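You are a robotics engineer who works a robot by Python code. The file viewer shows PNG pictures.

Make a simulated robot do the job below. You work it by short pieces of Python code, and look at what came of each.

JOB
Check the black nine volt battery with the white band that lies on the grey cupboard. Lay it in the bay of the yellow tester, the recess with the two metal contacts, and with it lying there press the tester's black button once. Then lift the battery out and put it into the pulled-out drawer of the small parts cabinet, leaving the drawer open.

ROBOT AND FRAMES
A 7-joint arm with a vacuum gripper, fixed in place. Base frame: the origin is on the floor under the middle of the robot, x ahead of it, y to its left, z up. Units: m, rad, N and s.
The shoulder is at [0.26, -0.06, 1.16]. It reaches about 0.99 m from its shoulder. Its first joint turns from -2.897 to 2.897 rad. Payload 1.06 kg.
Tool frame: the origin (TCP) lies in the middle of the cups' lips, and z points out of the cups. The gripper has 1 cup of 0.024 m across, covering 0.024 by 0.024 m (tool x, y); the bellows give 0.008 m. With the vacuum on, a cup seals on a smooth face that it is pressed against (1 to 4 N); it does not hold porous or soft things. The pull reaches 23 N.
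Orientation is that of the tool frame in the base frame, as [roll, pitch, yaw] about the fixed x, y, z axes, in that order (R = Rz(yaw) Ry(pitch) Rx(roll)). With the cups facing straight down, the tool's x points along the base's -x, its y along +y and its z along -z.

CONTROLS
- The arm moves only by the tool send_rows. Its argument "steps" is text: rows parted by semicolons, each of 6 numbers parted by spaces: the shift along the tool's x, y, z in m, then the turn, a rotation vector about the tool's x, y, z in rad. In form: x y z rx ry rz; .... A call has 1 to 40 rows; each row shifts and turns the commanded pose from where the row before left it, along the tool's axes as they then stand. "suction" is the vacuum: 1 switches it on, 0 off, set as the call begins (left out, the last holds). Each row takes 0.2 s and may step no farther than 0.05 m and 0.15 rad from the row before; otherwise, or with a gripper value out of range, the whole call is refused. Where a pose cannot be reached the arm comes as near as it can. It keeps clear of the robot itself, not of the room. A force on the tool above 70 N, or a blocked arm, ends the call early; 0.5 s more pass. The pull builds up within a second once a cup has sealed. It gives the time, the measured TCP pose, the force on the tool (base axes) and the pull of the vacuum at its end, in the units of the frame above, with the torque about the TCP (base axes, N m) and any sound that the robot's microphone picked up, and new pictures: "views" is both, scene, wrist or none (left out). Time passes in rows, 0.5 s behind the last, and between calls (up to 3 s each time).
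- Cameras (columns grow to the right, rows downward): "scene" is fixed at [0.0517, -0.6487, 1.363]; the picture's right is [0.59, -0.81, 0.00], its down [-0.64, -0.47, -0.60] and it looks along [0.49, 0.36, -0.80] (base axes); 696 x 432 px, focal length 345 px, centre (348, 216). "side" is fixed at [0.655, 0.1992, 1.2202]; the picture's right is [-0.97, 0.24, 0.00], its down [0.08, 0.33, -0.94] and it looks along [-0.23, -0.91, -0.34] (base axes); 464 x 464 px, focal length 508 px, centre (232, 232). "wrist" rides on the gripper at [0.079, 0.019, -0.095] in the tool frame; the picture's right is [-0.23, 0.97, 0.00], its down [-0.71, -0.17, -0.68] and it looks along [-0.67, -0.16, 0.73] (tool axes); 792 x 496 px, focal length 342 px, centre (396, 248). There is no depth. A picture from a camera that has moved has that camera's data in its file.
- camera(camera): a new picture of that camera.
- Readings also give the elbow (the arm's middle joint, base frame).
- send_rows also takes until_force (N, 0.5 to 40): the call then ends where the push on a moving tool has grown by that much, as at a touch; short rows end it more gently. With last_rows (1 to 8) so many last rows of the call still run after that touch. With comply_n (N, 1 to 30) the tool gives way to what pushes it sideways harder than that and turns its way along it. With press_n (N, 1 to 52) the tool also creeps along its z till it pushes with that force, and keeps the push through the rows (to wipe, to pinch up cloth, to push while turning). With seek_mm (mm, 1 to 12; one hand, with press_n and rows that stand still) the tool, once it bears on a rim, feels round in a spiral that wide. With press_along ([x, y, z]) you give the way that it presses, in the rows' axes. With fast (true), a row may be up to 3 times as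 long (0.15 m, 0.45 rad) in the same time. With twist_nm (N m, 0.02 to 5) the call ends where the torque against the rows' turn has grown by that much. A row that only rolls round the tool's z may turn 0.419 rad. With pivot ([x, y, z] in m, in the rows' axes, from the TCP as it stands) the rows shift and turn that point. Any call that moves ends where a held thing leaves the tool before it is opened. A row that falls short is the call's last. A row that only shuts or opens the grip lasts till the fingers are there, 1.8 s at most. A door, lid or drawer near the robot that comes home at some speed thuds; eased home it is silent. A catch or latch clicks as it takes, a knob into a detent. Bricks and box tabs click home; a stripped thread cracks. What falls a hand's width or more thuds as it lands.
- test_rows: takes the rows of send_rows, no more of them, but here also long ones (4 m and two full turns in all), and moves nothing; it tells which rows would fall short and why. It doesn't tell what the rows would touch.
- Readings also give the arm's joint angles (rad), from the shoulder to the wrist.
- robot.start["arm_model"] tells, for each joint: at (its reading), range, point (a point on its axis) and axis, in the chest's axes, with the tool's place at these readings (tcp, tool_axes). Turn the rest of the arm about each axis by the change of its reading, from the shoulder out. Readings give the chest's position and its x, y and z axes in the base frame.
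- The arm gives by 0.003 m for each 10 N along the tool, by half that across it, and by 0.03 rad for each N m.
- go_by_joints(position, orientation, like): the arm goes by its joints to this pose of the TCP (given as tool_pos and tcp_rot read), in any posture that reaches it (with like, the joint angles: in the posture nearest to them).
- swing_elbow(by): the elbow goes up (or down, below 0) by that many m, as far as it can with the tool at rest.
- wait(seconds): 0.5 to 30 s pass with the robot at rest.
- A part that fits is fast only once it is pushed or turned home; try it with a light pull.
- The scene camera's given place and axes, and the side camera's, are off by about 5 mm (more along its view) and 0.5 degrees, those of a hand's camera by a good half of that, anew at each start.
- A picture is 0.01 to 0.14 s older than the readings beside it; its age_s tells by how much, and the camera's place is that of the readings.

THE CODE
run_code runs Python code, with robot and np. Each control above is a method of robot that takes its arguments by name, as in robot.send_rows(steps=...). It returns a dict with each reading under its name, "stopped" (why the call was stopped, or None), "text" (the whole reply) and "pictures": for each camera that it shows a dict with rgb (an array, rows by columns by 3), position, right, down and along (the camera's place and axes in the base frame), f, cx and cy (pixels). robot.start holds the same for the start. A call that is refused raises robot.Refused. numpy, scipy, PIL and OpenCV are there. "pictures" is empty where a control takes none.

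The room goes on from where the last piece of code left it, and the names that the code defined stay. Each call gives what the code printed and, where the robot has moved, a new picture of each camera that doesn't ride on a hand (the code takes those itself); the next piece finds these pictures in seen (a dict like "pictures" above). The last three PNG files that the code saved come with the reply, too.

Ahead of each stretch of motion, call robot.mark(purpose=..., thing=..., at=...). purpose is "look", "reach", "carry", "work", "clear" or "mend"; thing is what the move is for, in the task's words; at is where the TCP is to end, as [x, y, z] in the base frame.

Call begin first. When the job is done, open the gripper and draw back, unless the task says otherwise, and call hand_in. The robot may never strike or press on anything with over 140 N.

Request:
begin()

```text
The code runs in /workdir/runs/start0.
time: 0.0
tool_pos: [0.1851, -0.4776, 1.0066]
tcp_rot: [3.14, 0.0, 3.141]
force: [-0.4, 0.3, 0.1]
torque: [-0.01, 0.02, -0.02]
pull: 0.1
joint angles: [1.567, 0.457, -0.028, 2.211, 0.026, 0.473, -1.614]
elbow: [0.2564, -0.2772, 1.5124]
chest position: [0.2605, -0.0017, 1.1593]
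chest axes: [[1.0, 0.0002, -0.0007], [-0.0002, 1.0, 0.0011], [0.0007, -0.0011, 1.0]]
at 0 s; pictures: scene, side
```

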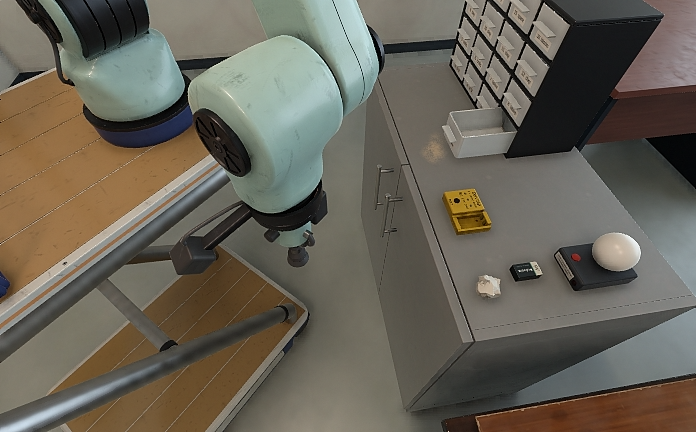

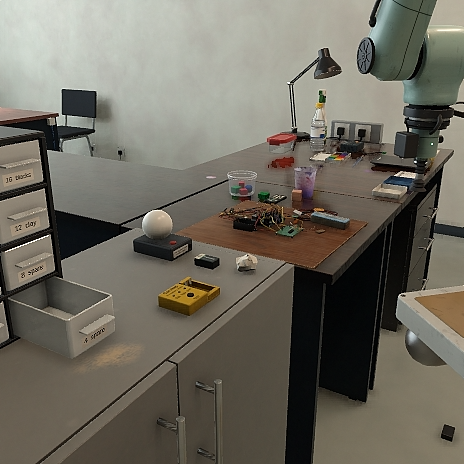

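```python
from PIL import Image
import cv2
print(robot.start.keys())
print(robot.start['text'])
print(robot.start['arm_model'])
P={}
for c in ['scene','side','wrist']:
    r=robot.camera(camera=c)
    P[c]=r['pictures'][c]
    print({k:v for k,v in P[c].items() if k!='rgb'})
def crop(p,box,s,name):
    im=Image.fromarray(p['rgb'] if isinstance(p,dict) else p).crop(box)
    im=im.resize((im.width*s,im.height*s),Image.LANCZOS); im.save(name)
crop(P['scene'],(420,90,660,320),5,'a.png')
crop(P['side'],(0,190,280,380),5,'b.png')
Image.fromarray(P['wrist']['rgb']).save('c.png')
```

```text
dict_keys(['stopped', 'text', 'time', 'tool_pos', 'tcp_rot', 'force', 'torque', 'pull', 'joint angles', 'elbow', 'chest position', 'chest axes', 'pictures', 'arm_model'])
time: 0.0
tool_pos: [0.1851, -0.4776, 1.0066]
tcp_rot: [3.14, 0.0, 3.141]
force: [-0.4, 0.3, 0.1]
torque: [-0.01, 0.02, -0.02]
pull: 0.1
joint angles: [1.567, 0.457, -0.028, 2.211, 0.026, 0.473, -1.614]
elbow: [0.2564, -0.2772, 1.5124]
chest position: [0.2605, -0.0017, 1.1593]
chest axes: [[1.0, 0.0002, -0.0007], [-0.0002, 1.0, 0.0011], [0.0007, -0.0011, 1.0]]
{'at': [1.56661, 0.45693, -0.0274, 2.21186, 0.02653, 0.47298, -1.61513], 'range': [[-2.86234, 2.86234], [-1.46608, 2.05949], [-2.56563, 2.56563], [0.03491, 2.56563], [-2.86234, 2.86234], [-2.00713, 2.00713], [-3.00197, 3.00197]], 'point': [[-0.0007, -0.0589, -0.1494], [-0.0008, -0.0588, 0.0006], [-0.0007, -0.1134, 0.1119], [-0.0012, -0.2763, 0.3544], [-0.004, -0.3649, 0.268], [-0.0769, -0.4756, 0.0462], [-0.0769, -0.4757, -0.0238]], 'axis': [[0.0007, -0.0011, -1.0], [1.0, 0.0042, 0.0007], [0.0012, -0.4403, 0.8979], [0.9997, -0.0204, -0.0114], [-0.0195, -0.4561, -0.8897], [0.999, -0.0441, 0.0007], [0.0007, -0.0012, -1.0]], 'slides': [False, False, False, False, False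, False, False], 'tcp': [-0.0768, -0.4759, -0.1518], 'tool_axes': [[-1.0, -0.0002, -0.0007], [-0.0002, 1.0, -0.0012], [0.0007, -0.0012, -1.0]]}
{'position': array([ 0.0517, -0.6487,  1.363 ]), 'right': array([ 0.5881, -0.8088,  0.    ]), 'down': array([-0.6444, -0.4686, -0.6043]), 'along': array([ 0.4887,  0.3554, -0.7968]), 'f': 344.8, 'cx': 348.0, 'cy': 216.0, 'age_s': 0.099}
{'position': array([0.655 , 0.1992, 1.2202]), 'right': array([-0.9702,  0.2423,  0.    ]), 'down': array([ 0.0835,  0.3346, -0.9387]), 'along': array([-0.2274, -0.9107, -0.3448]), 'f': 508.1, 'cx': 232.0, 'cy': 232.0, 'age_s': 0.115}
{'position': array([ 0.1062, -0.4589,  1.1023]), 'right': array([0.2341, 0.9722, 0.0018]), 'down': array([ 0.7093, -0.1719,  0.6836]), 'along': array([ 0.6649, -0.1588, -0.7298]), 'f': 341.9, 'cx': 396.0, 'cy': 248.0, 'age_s': 0.107}
at 0 s; pictures: a.png, b.png, c.png
```

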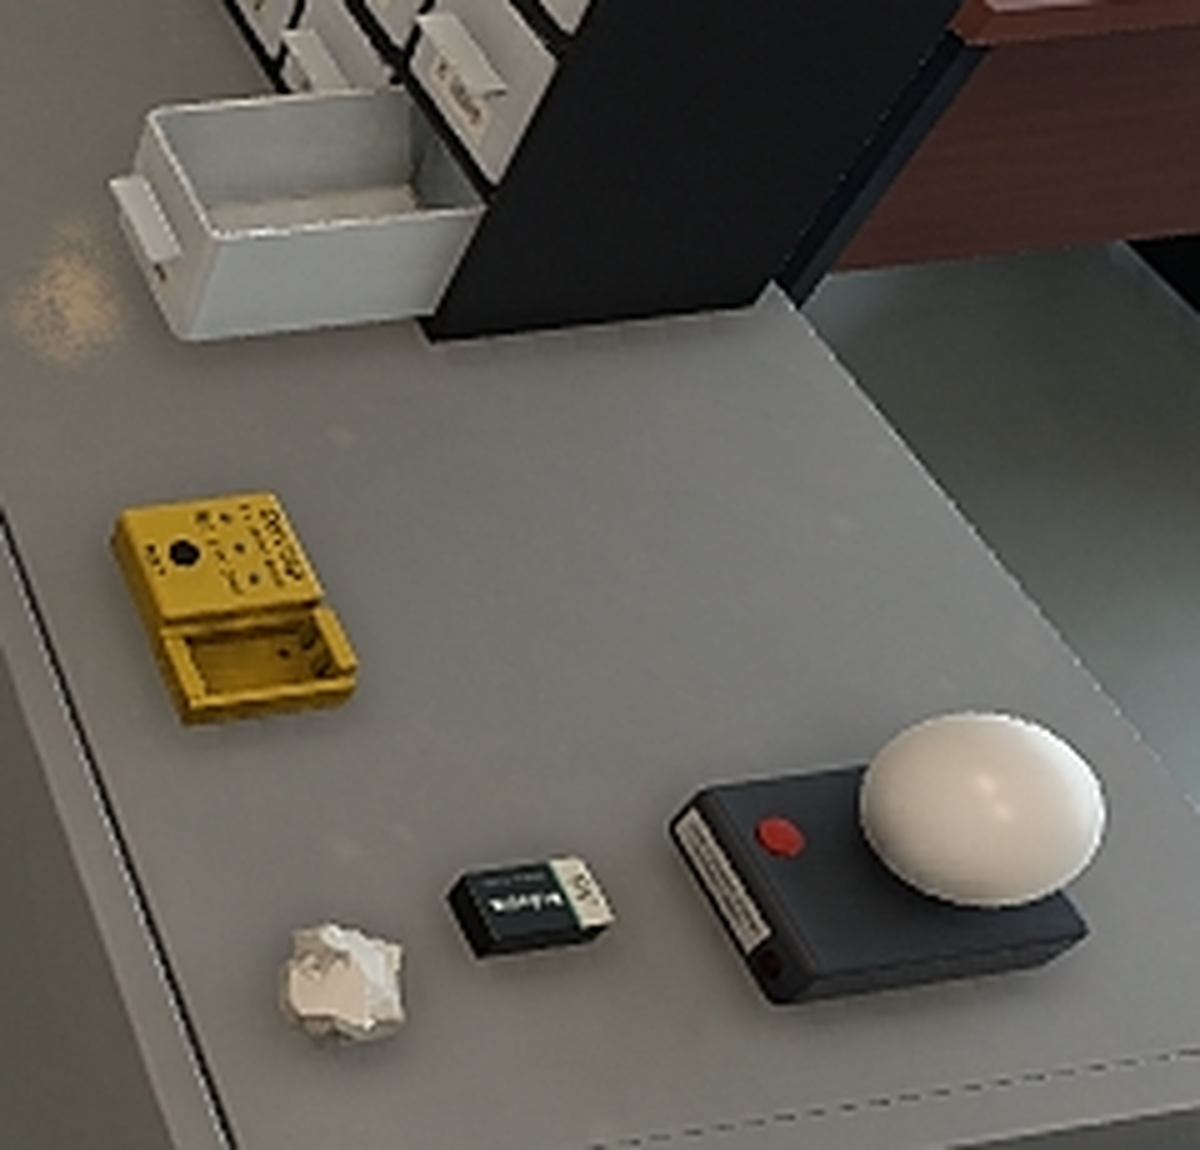

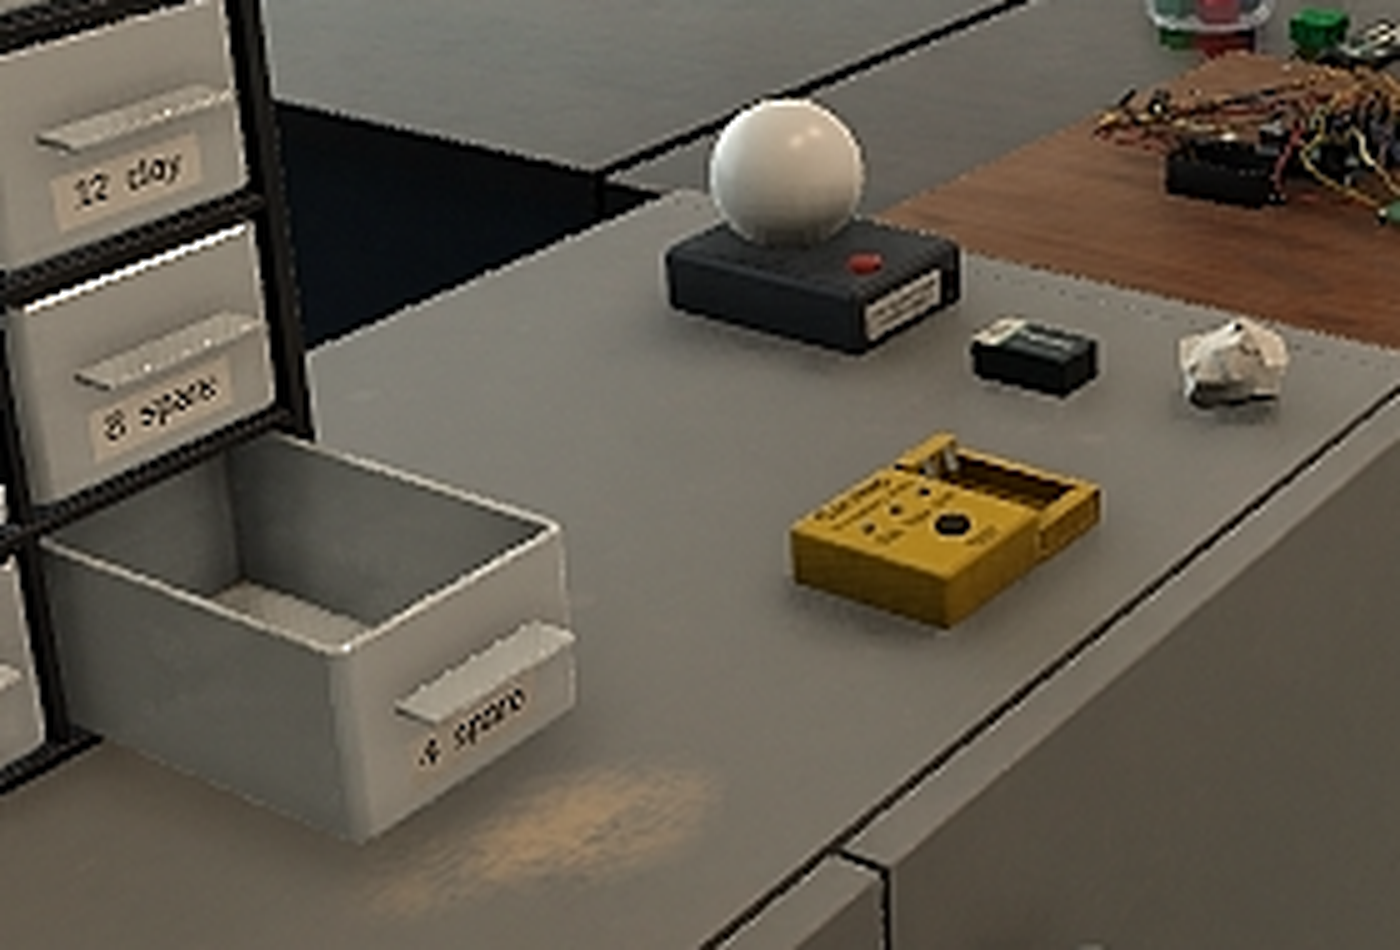

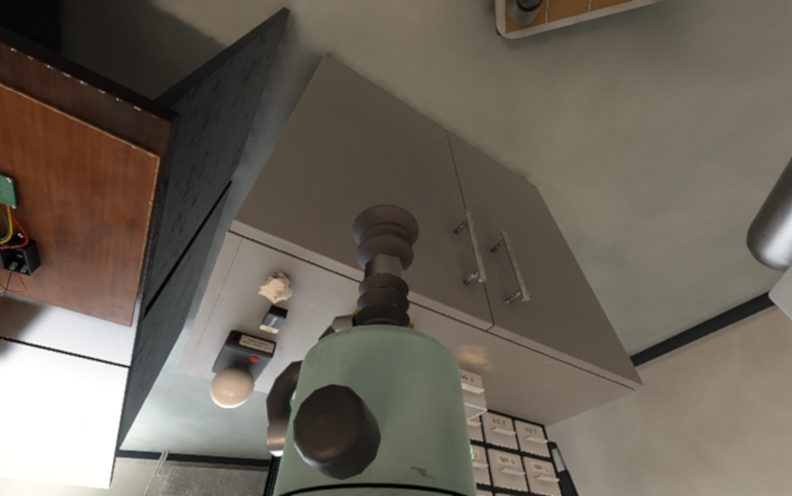

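```python
def ray(p,u,v):
    d=p['along']+p['right']*(u-p['cx'])/p['f']+p['down']*(v-p['cy'])/p['f']
    return np.array(p['position']),d/np.linalg.norm(d)
def tri(*obs):
    A=np.zeros((3,3));b=np.zeros(3);R=[]
    for p,u,v in obs:
        o,d=ray(p,u,v);M=np.eye(3)-np.outer(d,d);A+=M;b+=M@o;R.append((o,M))
    x=np.linalg.solve(A,b)
    return x,[float(np.linalg.norm(M@(x-o))) for o,M in R]
def onz(p,u,v,z):
    o,d=ray(p,u,v);return o+d*(z-o[2])/d[2]
def proj(p,x):
    r=np.array(x)-p['position'];z=r@p['along']
    return np.array([p['cx']+p['f']*(r@p['right'])/z,p['cy']+p['f']*(r@p['down'])/z])
S=lambda x,y:(P['scene'],420+x/5,90+y/5)
D=lambda x,y:(P['side'],x/5,190+y/5)
np.set_printoptions(precision=4,suppress=True)
for n,a,b in [('button',(184,552),(953,523)),('red',(780,835),(865,262)),('ball',(983,808),(787,172)),
 ('drawer front near rim',(215,237),(556,524)),('drawer front far rim',(152,112),(340,652)),('drawer back near',(484,207),(275,432)),
 ('drawer back far',(400,88),(45,541)),('tester c1',(120,510),(948,580)),('tester c2',(272,493),(792,530)),('batt centre',(535,897),(1035,335)),('cabinet foot',(432,343),(312,440)),('drawer in corner',(413,187),(243,580))]:
    print(n,*tri(S(*a),D(*b)))
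crop(P['scene'],(435,180,505,245),14,'a.png')
crop(P['side'],(150,245,230,320),13,'b.png')
crop(P['scene'],(500,250,555,290),16,'c.png')
```

```text
button [ 0.5385 -0.5634  0.8272] [0.002438792684938682, 0.0024387926849386435]
red [ 0.5362 -0.7906  0.8351] [0.0018077233580886002, 0.0018077233580887095]
ball [ 0.5624 -0.8359  0.8619] [0.0019543572862277523, 0.0019543572862277887]
drawer front near rim [ 0.667  -0.5051  0.8724] [0.0026176363705701883, 0.0026176363705702373]
drawer front far rim [ 0.727  -0.4446  0.8728] [0.00460356852209948, 0.004603568522099373]
drawer back near [ 0.753  -0.592   0.8731] [0.002809779909333244, 0.0028097799093332893]
drawer back far [ 0.8134 -0.5304  0.873 ] [0.0032085777248892786, 0.003208577724889374]
tester c1 [ 0.5461 -0.5315  0.8238] [0.0030300844154388853, 0.003030084415438714]
tester c2 [ 0.5914 -0.5786  0.8241] [0.003022454815849456, 0.0030224548158494114]
batt centre [ 0.4751 -0.7321  0.8189] [0.0006963776099860946, 0.0006963776099860267]
cabinet foot [ 0.7303 -0.6065  0.8426] [0.020228293123270933, 0.02022829312327082]
drawer in corner [ 0.7686 -0.5558  0.8482] [0.011900433983609387, 0.011900433983609161]
at 0 s; pictures: a.png, b.png, c.png
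```

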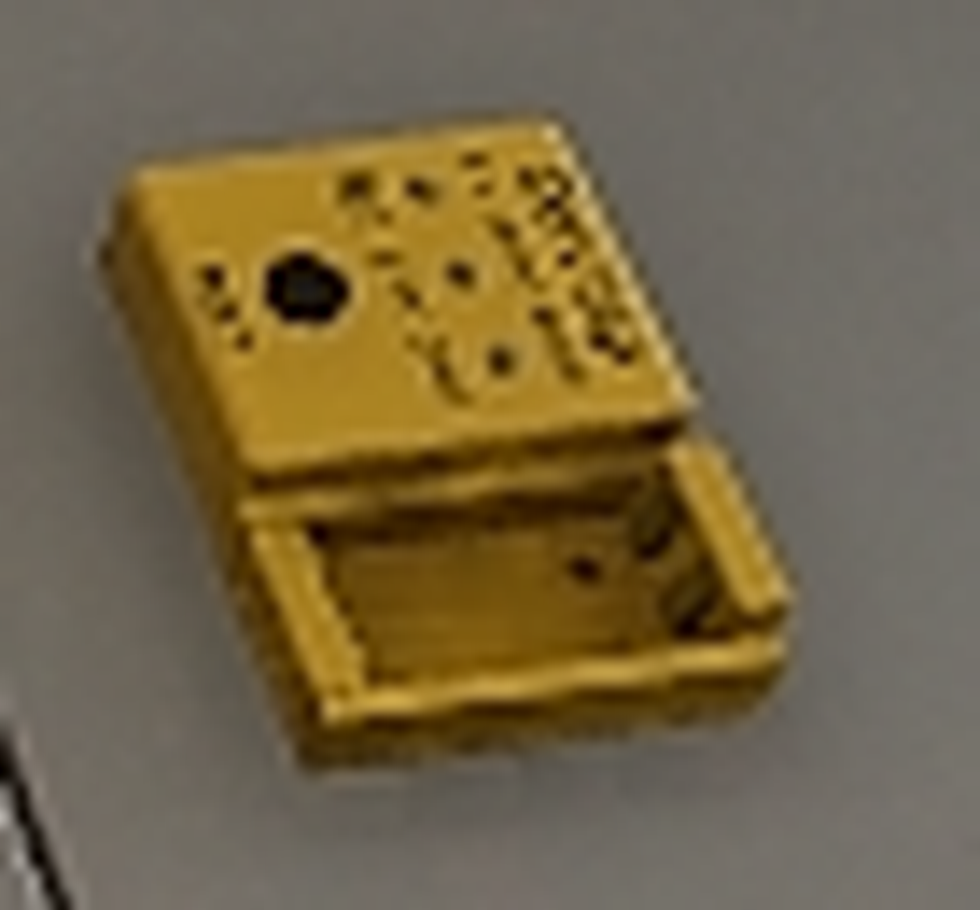

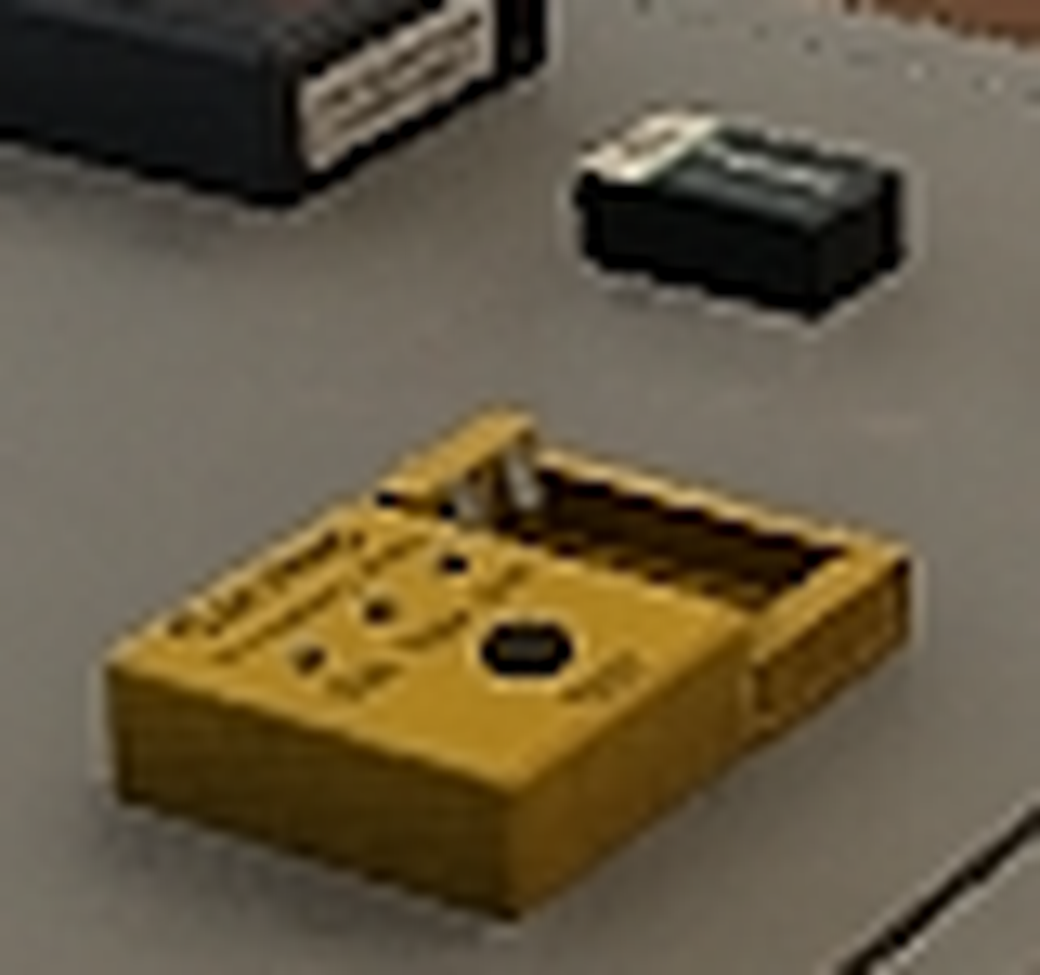

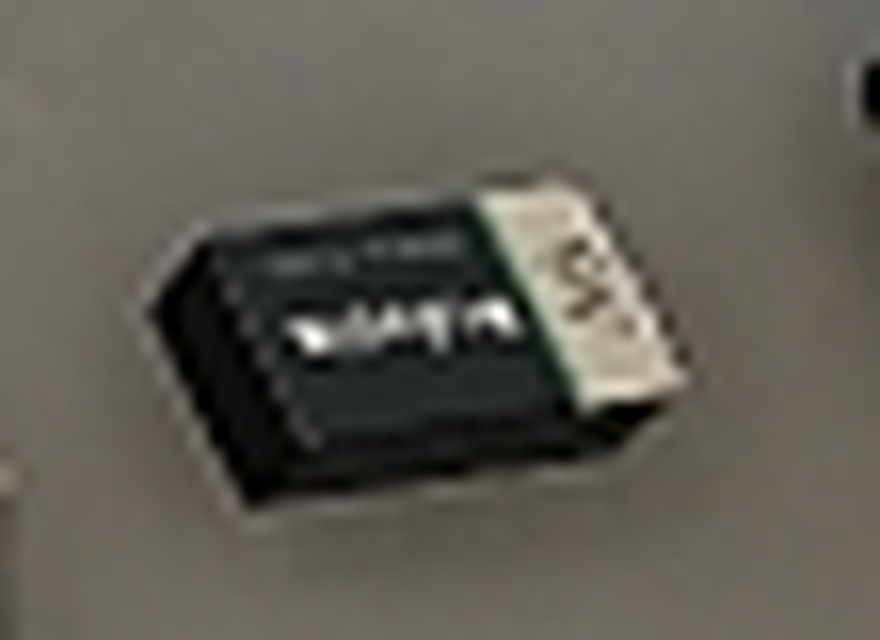

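```python
sc=P['scene']
B=[onz(sc,500+x/16,250+y/16,0.819) for x,y in [(205,238),(565,178),(688,385),(315,450)]]
print(np.array(B),np.mean(B,0))
ang=lambda a,b:np.degrees(np.arctan2(*(b-a)[1::-1]))
print(ang(B[0],B[1]),ang(B[3],B[2]),np.linalg.norm(B[1]-B[0]),np.linalg.norm(B[2]-B[1]))
T=[onz(sc,435+x/14,180+y/14,0.824) for x,y in [(135,172),(552,118),(695,410),(250,475)]]
print(np.array(T),ang(T[0],T[1]),ang(T[3],T[2]),ang(T[0],T[3]))
Y=[onz(sc,435+x/14,180+y/14,0.818) for x,y in [(300,520),(670,470),(755,635),(372,688)]]
print(np.array(Y),np.mean(Y,0),ang(Y[0],Y[1]),np.linalg.norm(Y[1]-Y[0]),np.linalg.norm(Y[2]-Y[1]))
crop(P['scene'],(160,20,400,290),4,'a.png')
crop(P['side'],(344,0,464,200),6,'b.png')
print(proj(P['side'],robot.start['tool_pos']),proj(P['scene'],robot.start['tool_pos']),proj(P['wrist'],robot.start['tool_pos']))
crop(P['wrist'],(190,190,450,420),4,'c.png')
```

```text
[[ 0.4699 -0.7089  0.819 ]
 [ 0.5013 -0.7389  0.819 ]
 [ 0.4832 -0.7582  0.819 ]
 [ 0.4514 -0.7278  0.819 ]] [ 0.4765 -0.7335  0.819 ]
-43.824109665334916 -43.669586681939826 0.04342015826114706 0.026410362263699253
[[ 0.5497 -0.5338  0.824 ]
 [ 0.596  -0.5793  0.824 ]
 [ 0.5559 -0.6185  0.824 ]
 [ 0.508  -0.5724  0.824 ]] -44.51790252852656 -43.877835525796094 -137.28706585103996
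[[ 0.5098 -0.5808  0.818 ]
 [ 0.5491 -0.6196  0.818 ]
 [ 0.5286 -0.6406  0.818 ]
 [ 0.489  -0.6014  0.818 ]] [ 0.5191 -0.6106  0.818 ] -44.6697380257313 0.05512886127739684 0.02932941989332621
[418.1274 190.4349] [297.5954 257.4049] [396.3223 230.9634]
at 0 s; pictures: a.png, b.png, c.png
```

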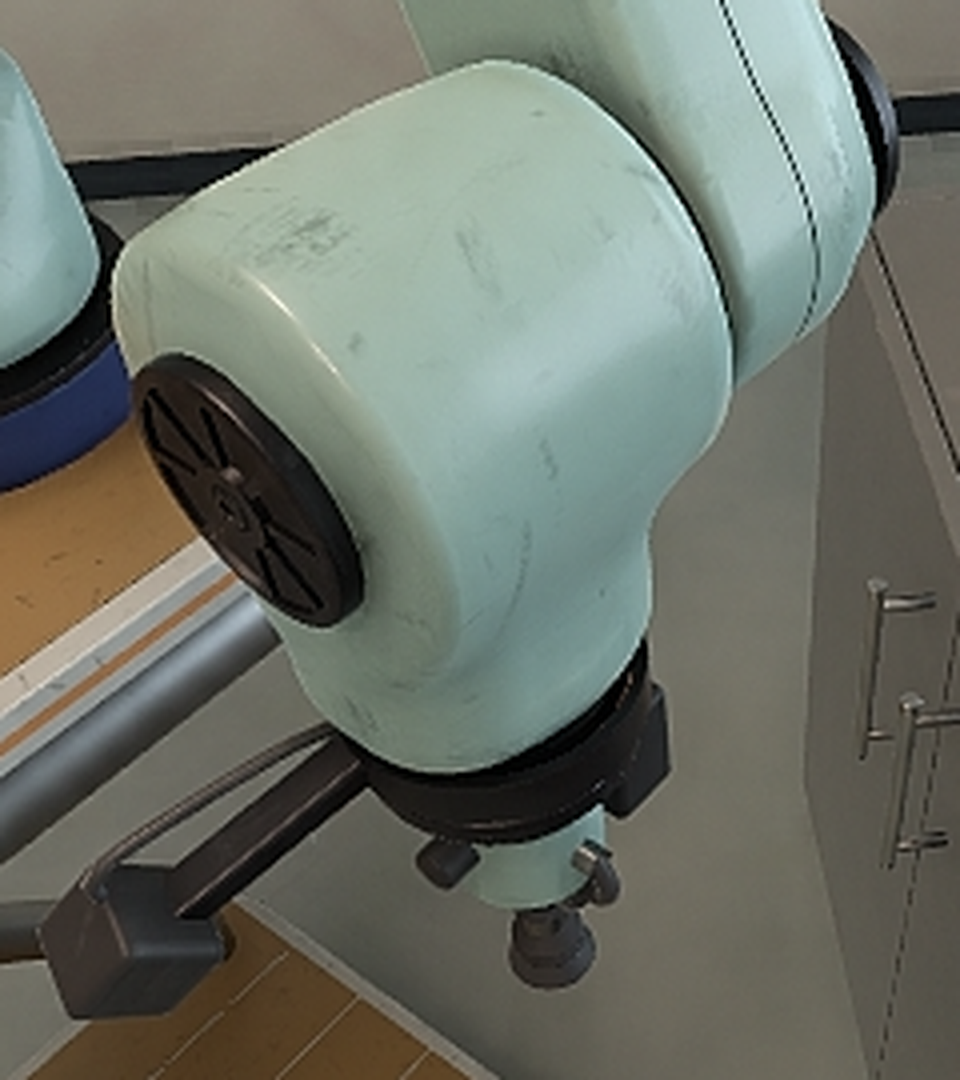

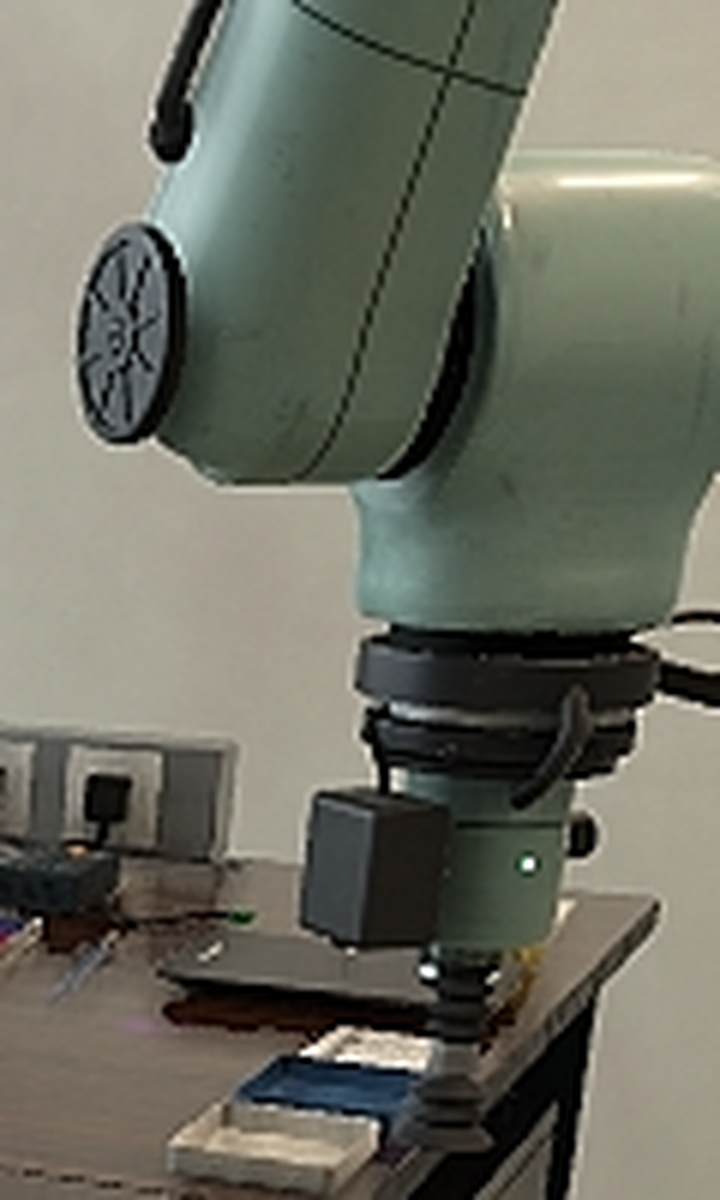

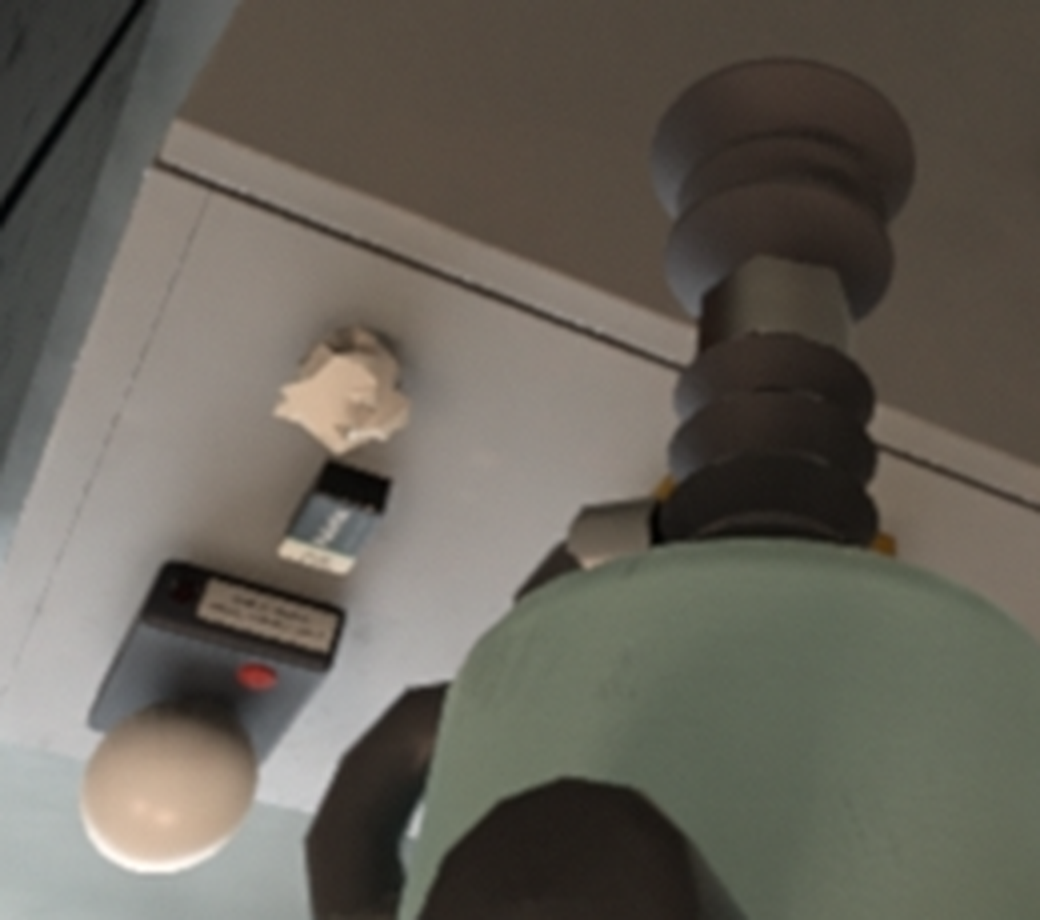

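```python
from scipy.spatial.transform import Rotation as Rot
last=robot.start
def pose(r): return np.array(r['tool_pos']),Rot.from_euler('xyz',r['tcp_rot'])
def Rdown(yaw_deg=0): return Rot.from_euler('z',yaw_deg,degrees=True)*Rot.from_euler('xyz',[np.pi,0,np.pi])
def rows_from(p0,R0,ps,Rs):
    out=[]
    for p,R in zip(ps,Rs):
        d=R0.inv().apply(p-p0);w=(R0.inv()*R).as_rotvec()
        out.append(' '.join('%.6f'%v for v in [*d,*w]));p0,R0=p,R
    return '; '.join(out)
def path(ctrl,R1=None,vmax=0.04,nmin=3,start=None):
    # bezier through control points, eased by arc length
    p0,R0=start if start is not None else pose(last)
    if R1 is None:R1=R0
    C=np.array([p0]+[np.array(c,float) for c in ctrl])
    from math import comb
    t=np.linspace(0,1,400);m=len(C)-1
    X=sum(comb(m,i)*((1-t)**(m-i)*t**i)[:,None]*C[i] for i in range(m+1))
    s=np.r_[0,np.cumsum(np.linalg.norm(np.diff(X,axis=0),axis=1))]
    w=(R0.inv()*R1).as_rotvec()
    n=max(nmin,int(np.ceil(s[-1]*np.pi/2/vmax)),int(np.ceil(np.linalg.norm(w)*np.pi/2/0.13)))
    e=(1-np.cos(np.pi*np.arange(1,n+1)/n))/2
    ps=[np.array([np.interp(k*s[-1],s,X[:,j]) for j in range(3)]) for k in e]
    return rows_from(p0,R0,ps,[R0*Rot.from_rotvec(w*k) for k in e])
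W=[(robot.start,P['wrist'])]
def send(steps,**k):
    global last
    last=robot.send_rows(steps=steps,**k);print(last['text'])
    return last
def shot(name='a.png'):
    p=robot.camera(camera='wrist')['pictures']['wrist'];W.append((last,p))
    crop(p,(0,0,792,496),2,name);return p
tgt=[0.476,-0.733,0.875]
st=path([[0.44,-0.70,0.98],tgt],Rdown(0))
print(robot.test_rows(steps=st)['text'])
robot.mark(purpose='reach',thing='black nine volt battery',at=[0.476,-0.733,0.819])
send(st);shot()
```

```text
every row is in reach
time: 4.5
tool_pos: [0.4745, -0.7324, 0.8756]
tcp_rot: [3.14, -0.001, 3.141]
force: [0.2, 0.8, -0.1]
torque: [0.01, 0.0, -0.03]
pull: 0.1
joint angles: [1.199, 1.168, 0.066, 1.119, -0.082, 0.859, -1.119]
elbow: [0.4081, -0.4296, 1.2847]
joints allow a turn about the tool's z of: [4.538, -2.443]
chest position: [0.2605, -0.0025, 1.1604]
chest axes: [[1.0, 0.0, -0.0009], [0.0, 1.0, 0.0015], [0.0009, -0.0015, 1.0]]
at 4 s; pictures: scene, side, a.png
```

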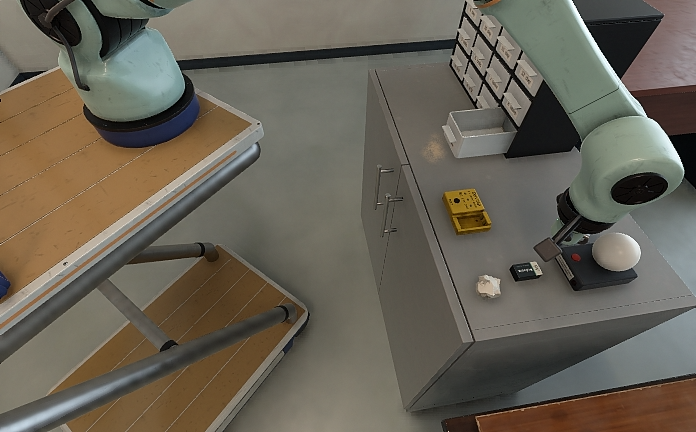

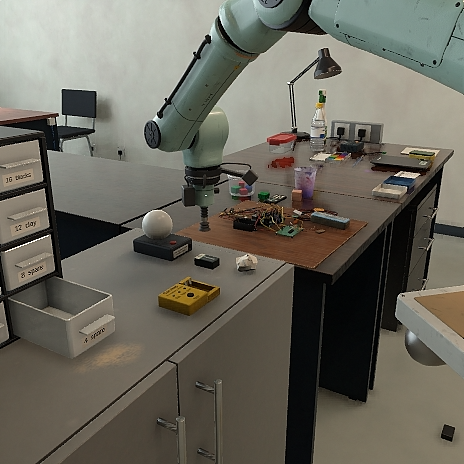

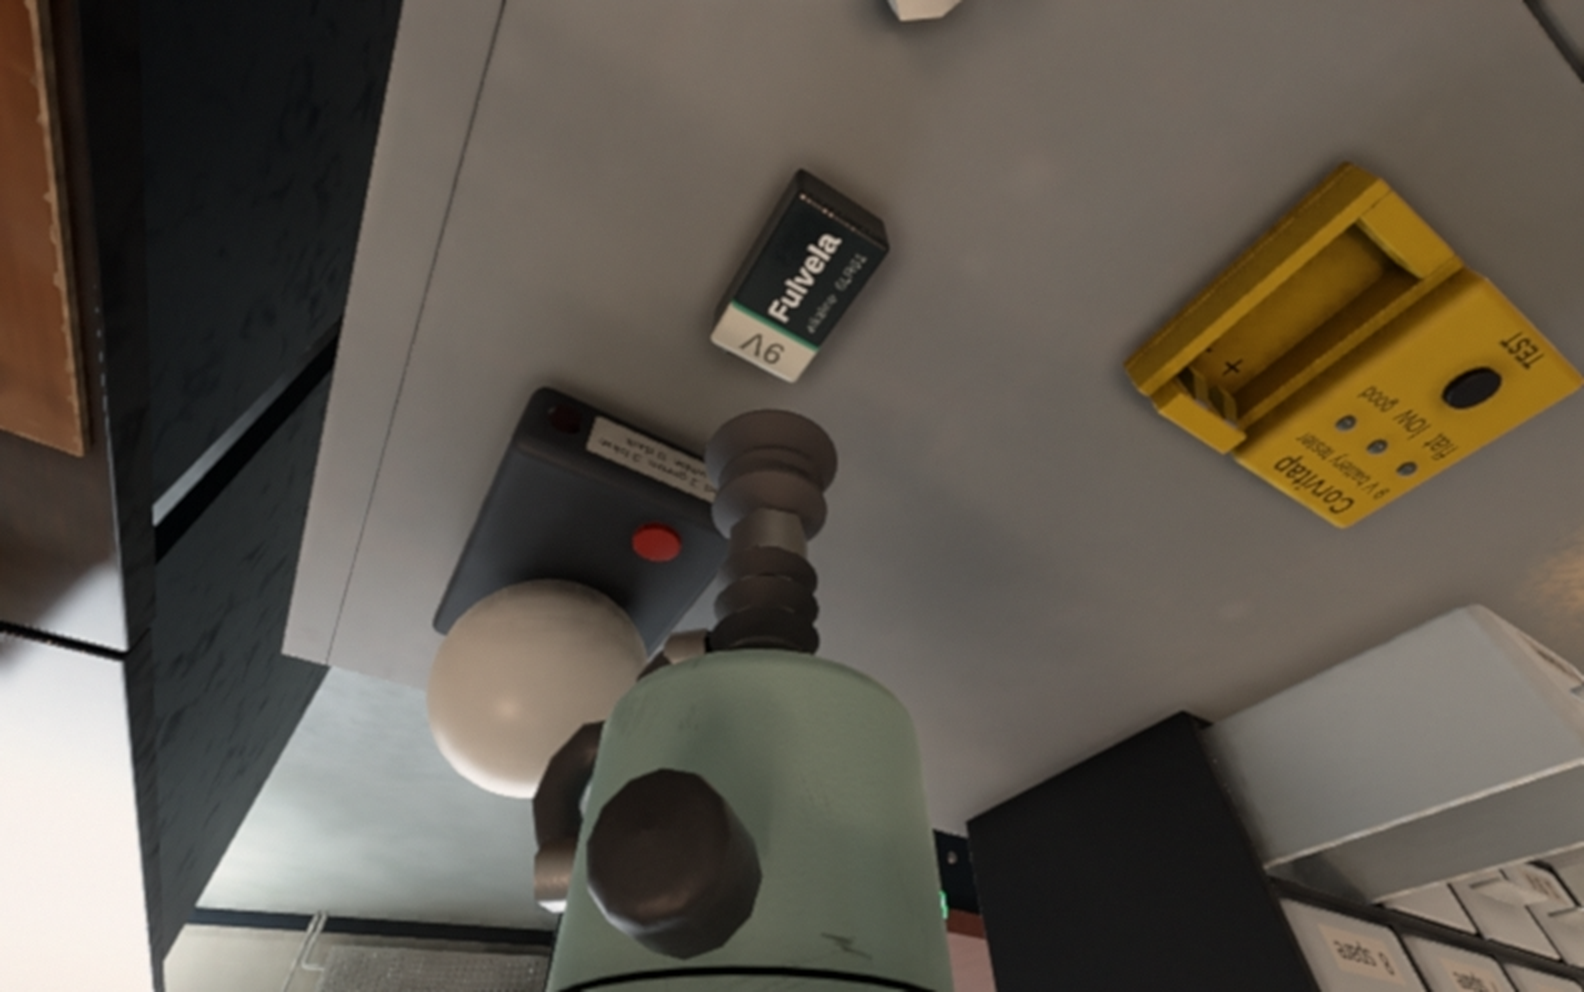

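```python
seen1=dict(seen)
w1=W[-1][1]
def avg(cam,n=6):
    ps=[robot.camera(camera=cam)['pictures'][cam] for _ in range(n)]
    p=dict(ps[-1]);p['rgb']=np.mean([q['rgb'] for q in ps],0).round().astype(np.uint8);return p
w1=avg('wrist');W[-1]=(last,w1)
def gam(p,g=0.6): return (255*(p['rgb']/255.)**g).astype(np.uint8)
crop(gam(w1),(330,70,470,270),6,'a.png')
crop(gam(w1),(552,70,792,270),6,'b.png')
d1=avg('side')
crop(gam(d1),(150,205,250,320),10,'c.png')
print({k:v for k,v in w1.items() if k!='rgb'})
```

```text
{'position': array([ 0.3975, -0.7143,  0.9725]), 'right': array([0.2354, 0.9719, 0.002 ]), 'down': array([ 0.7082, -0.173 ,  0.6846]), 'along': array([ 0.6657, -0.1598, -0.729 ]), 'f': 341.9, 'cx': 396.0, 'cy': 248.0, 'age_s': 0.089}
at 4 s; pictures: a.png, b.png, c.png
```

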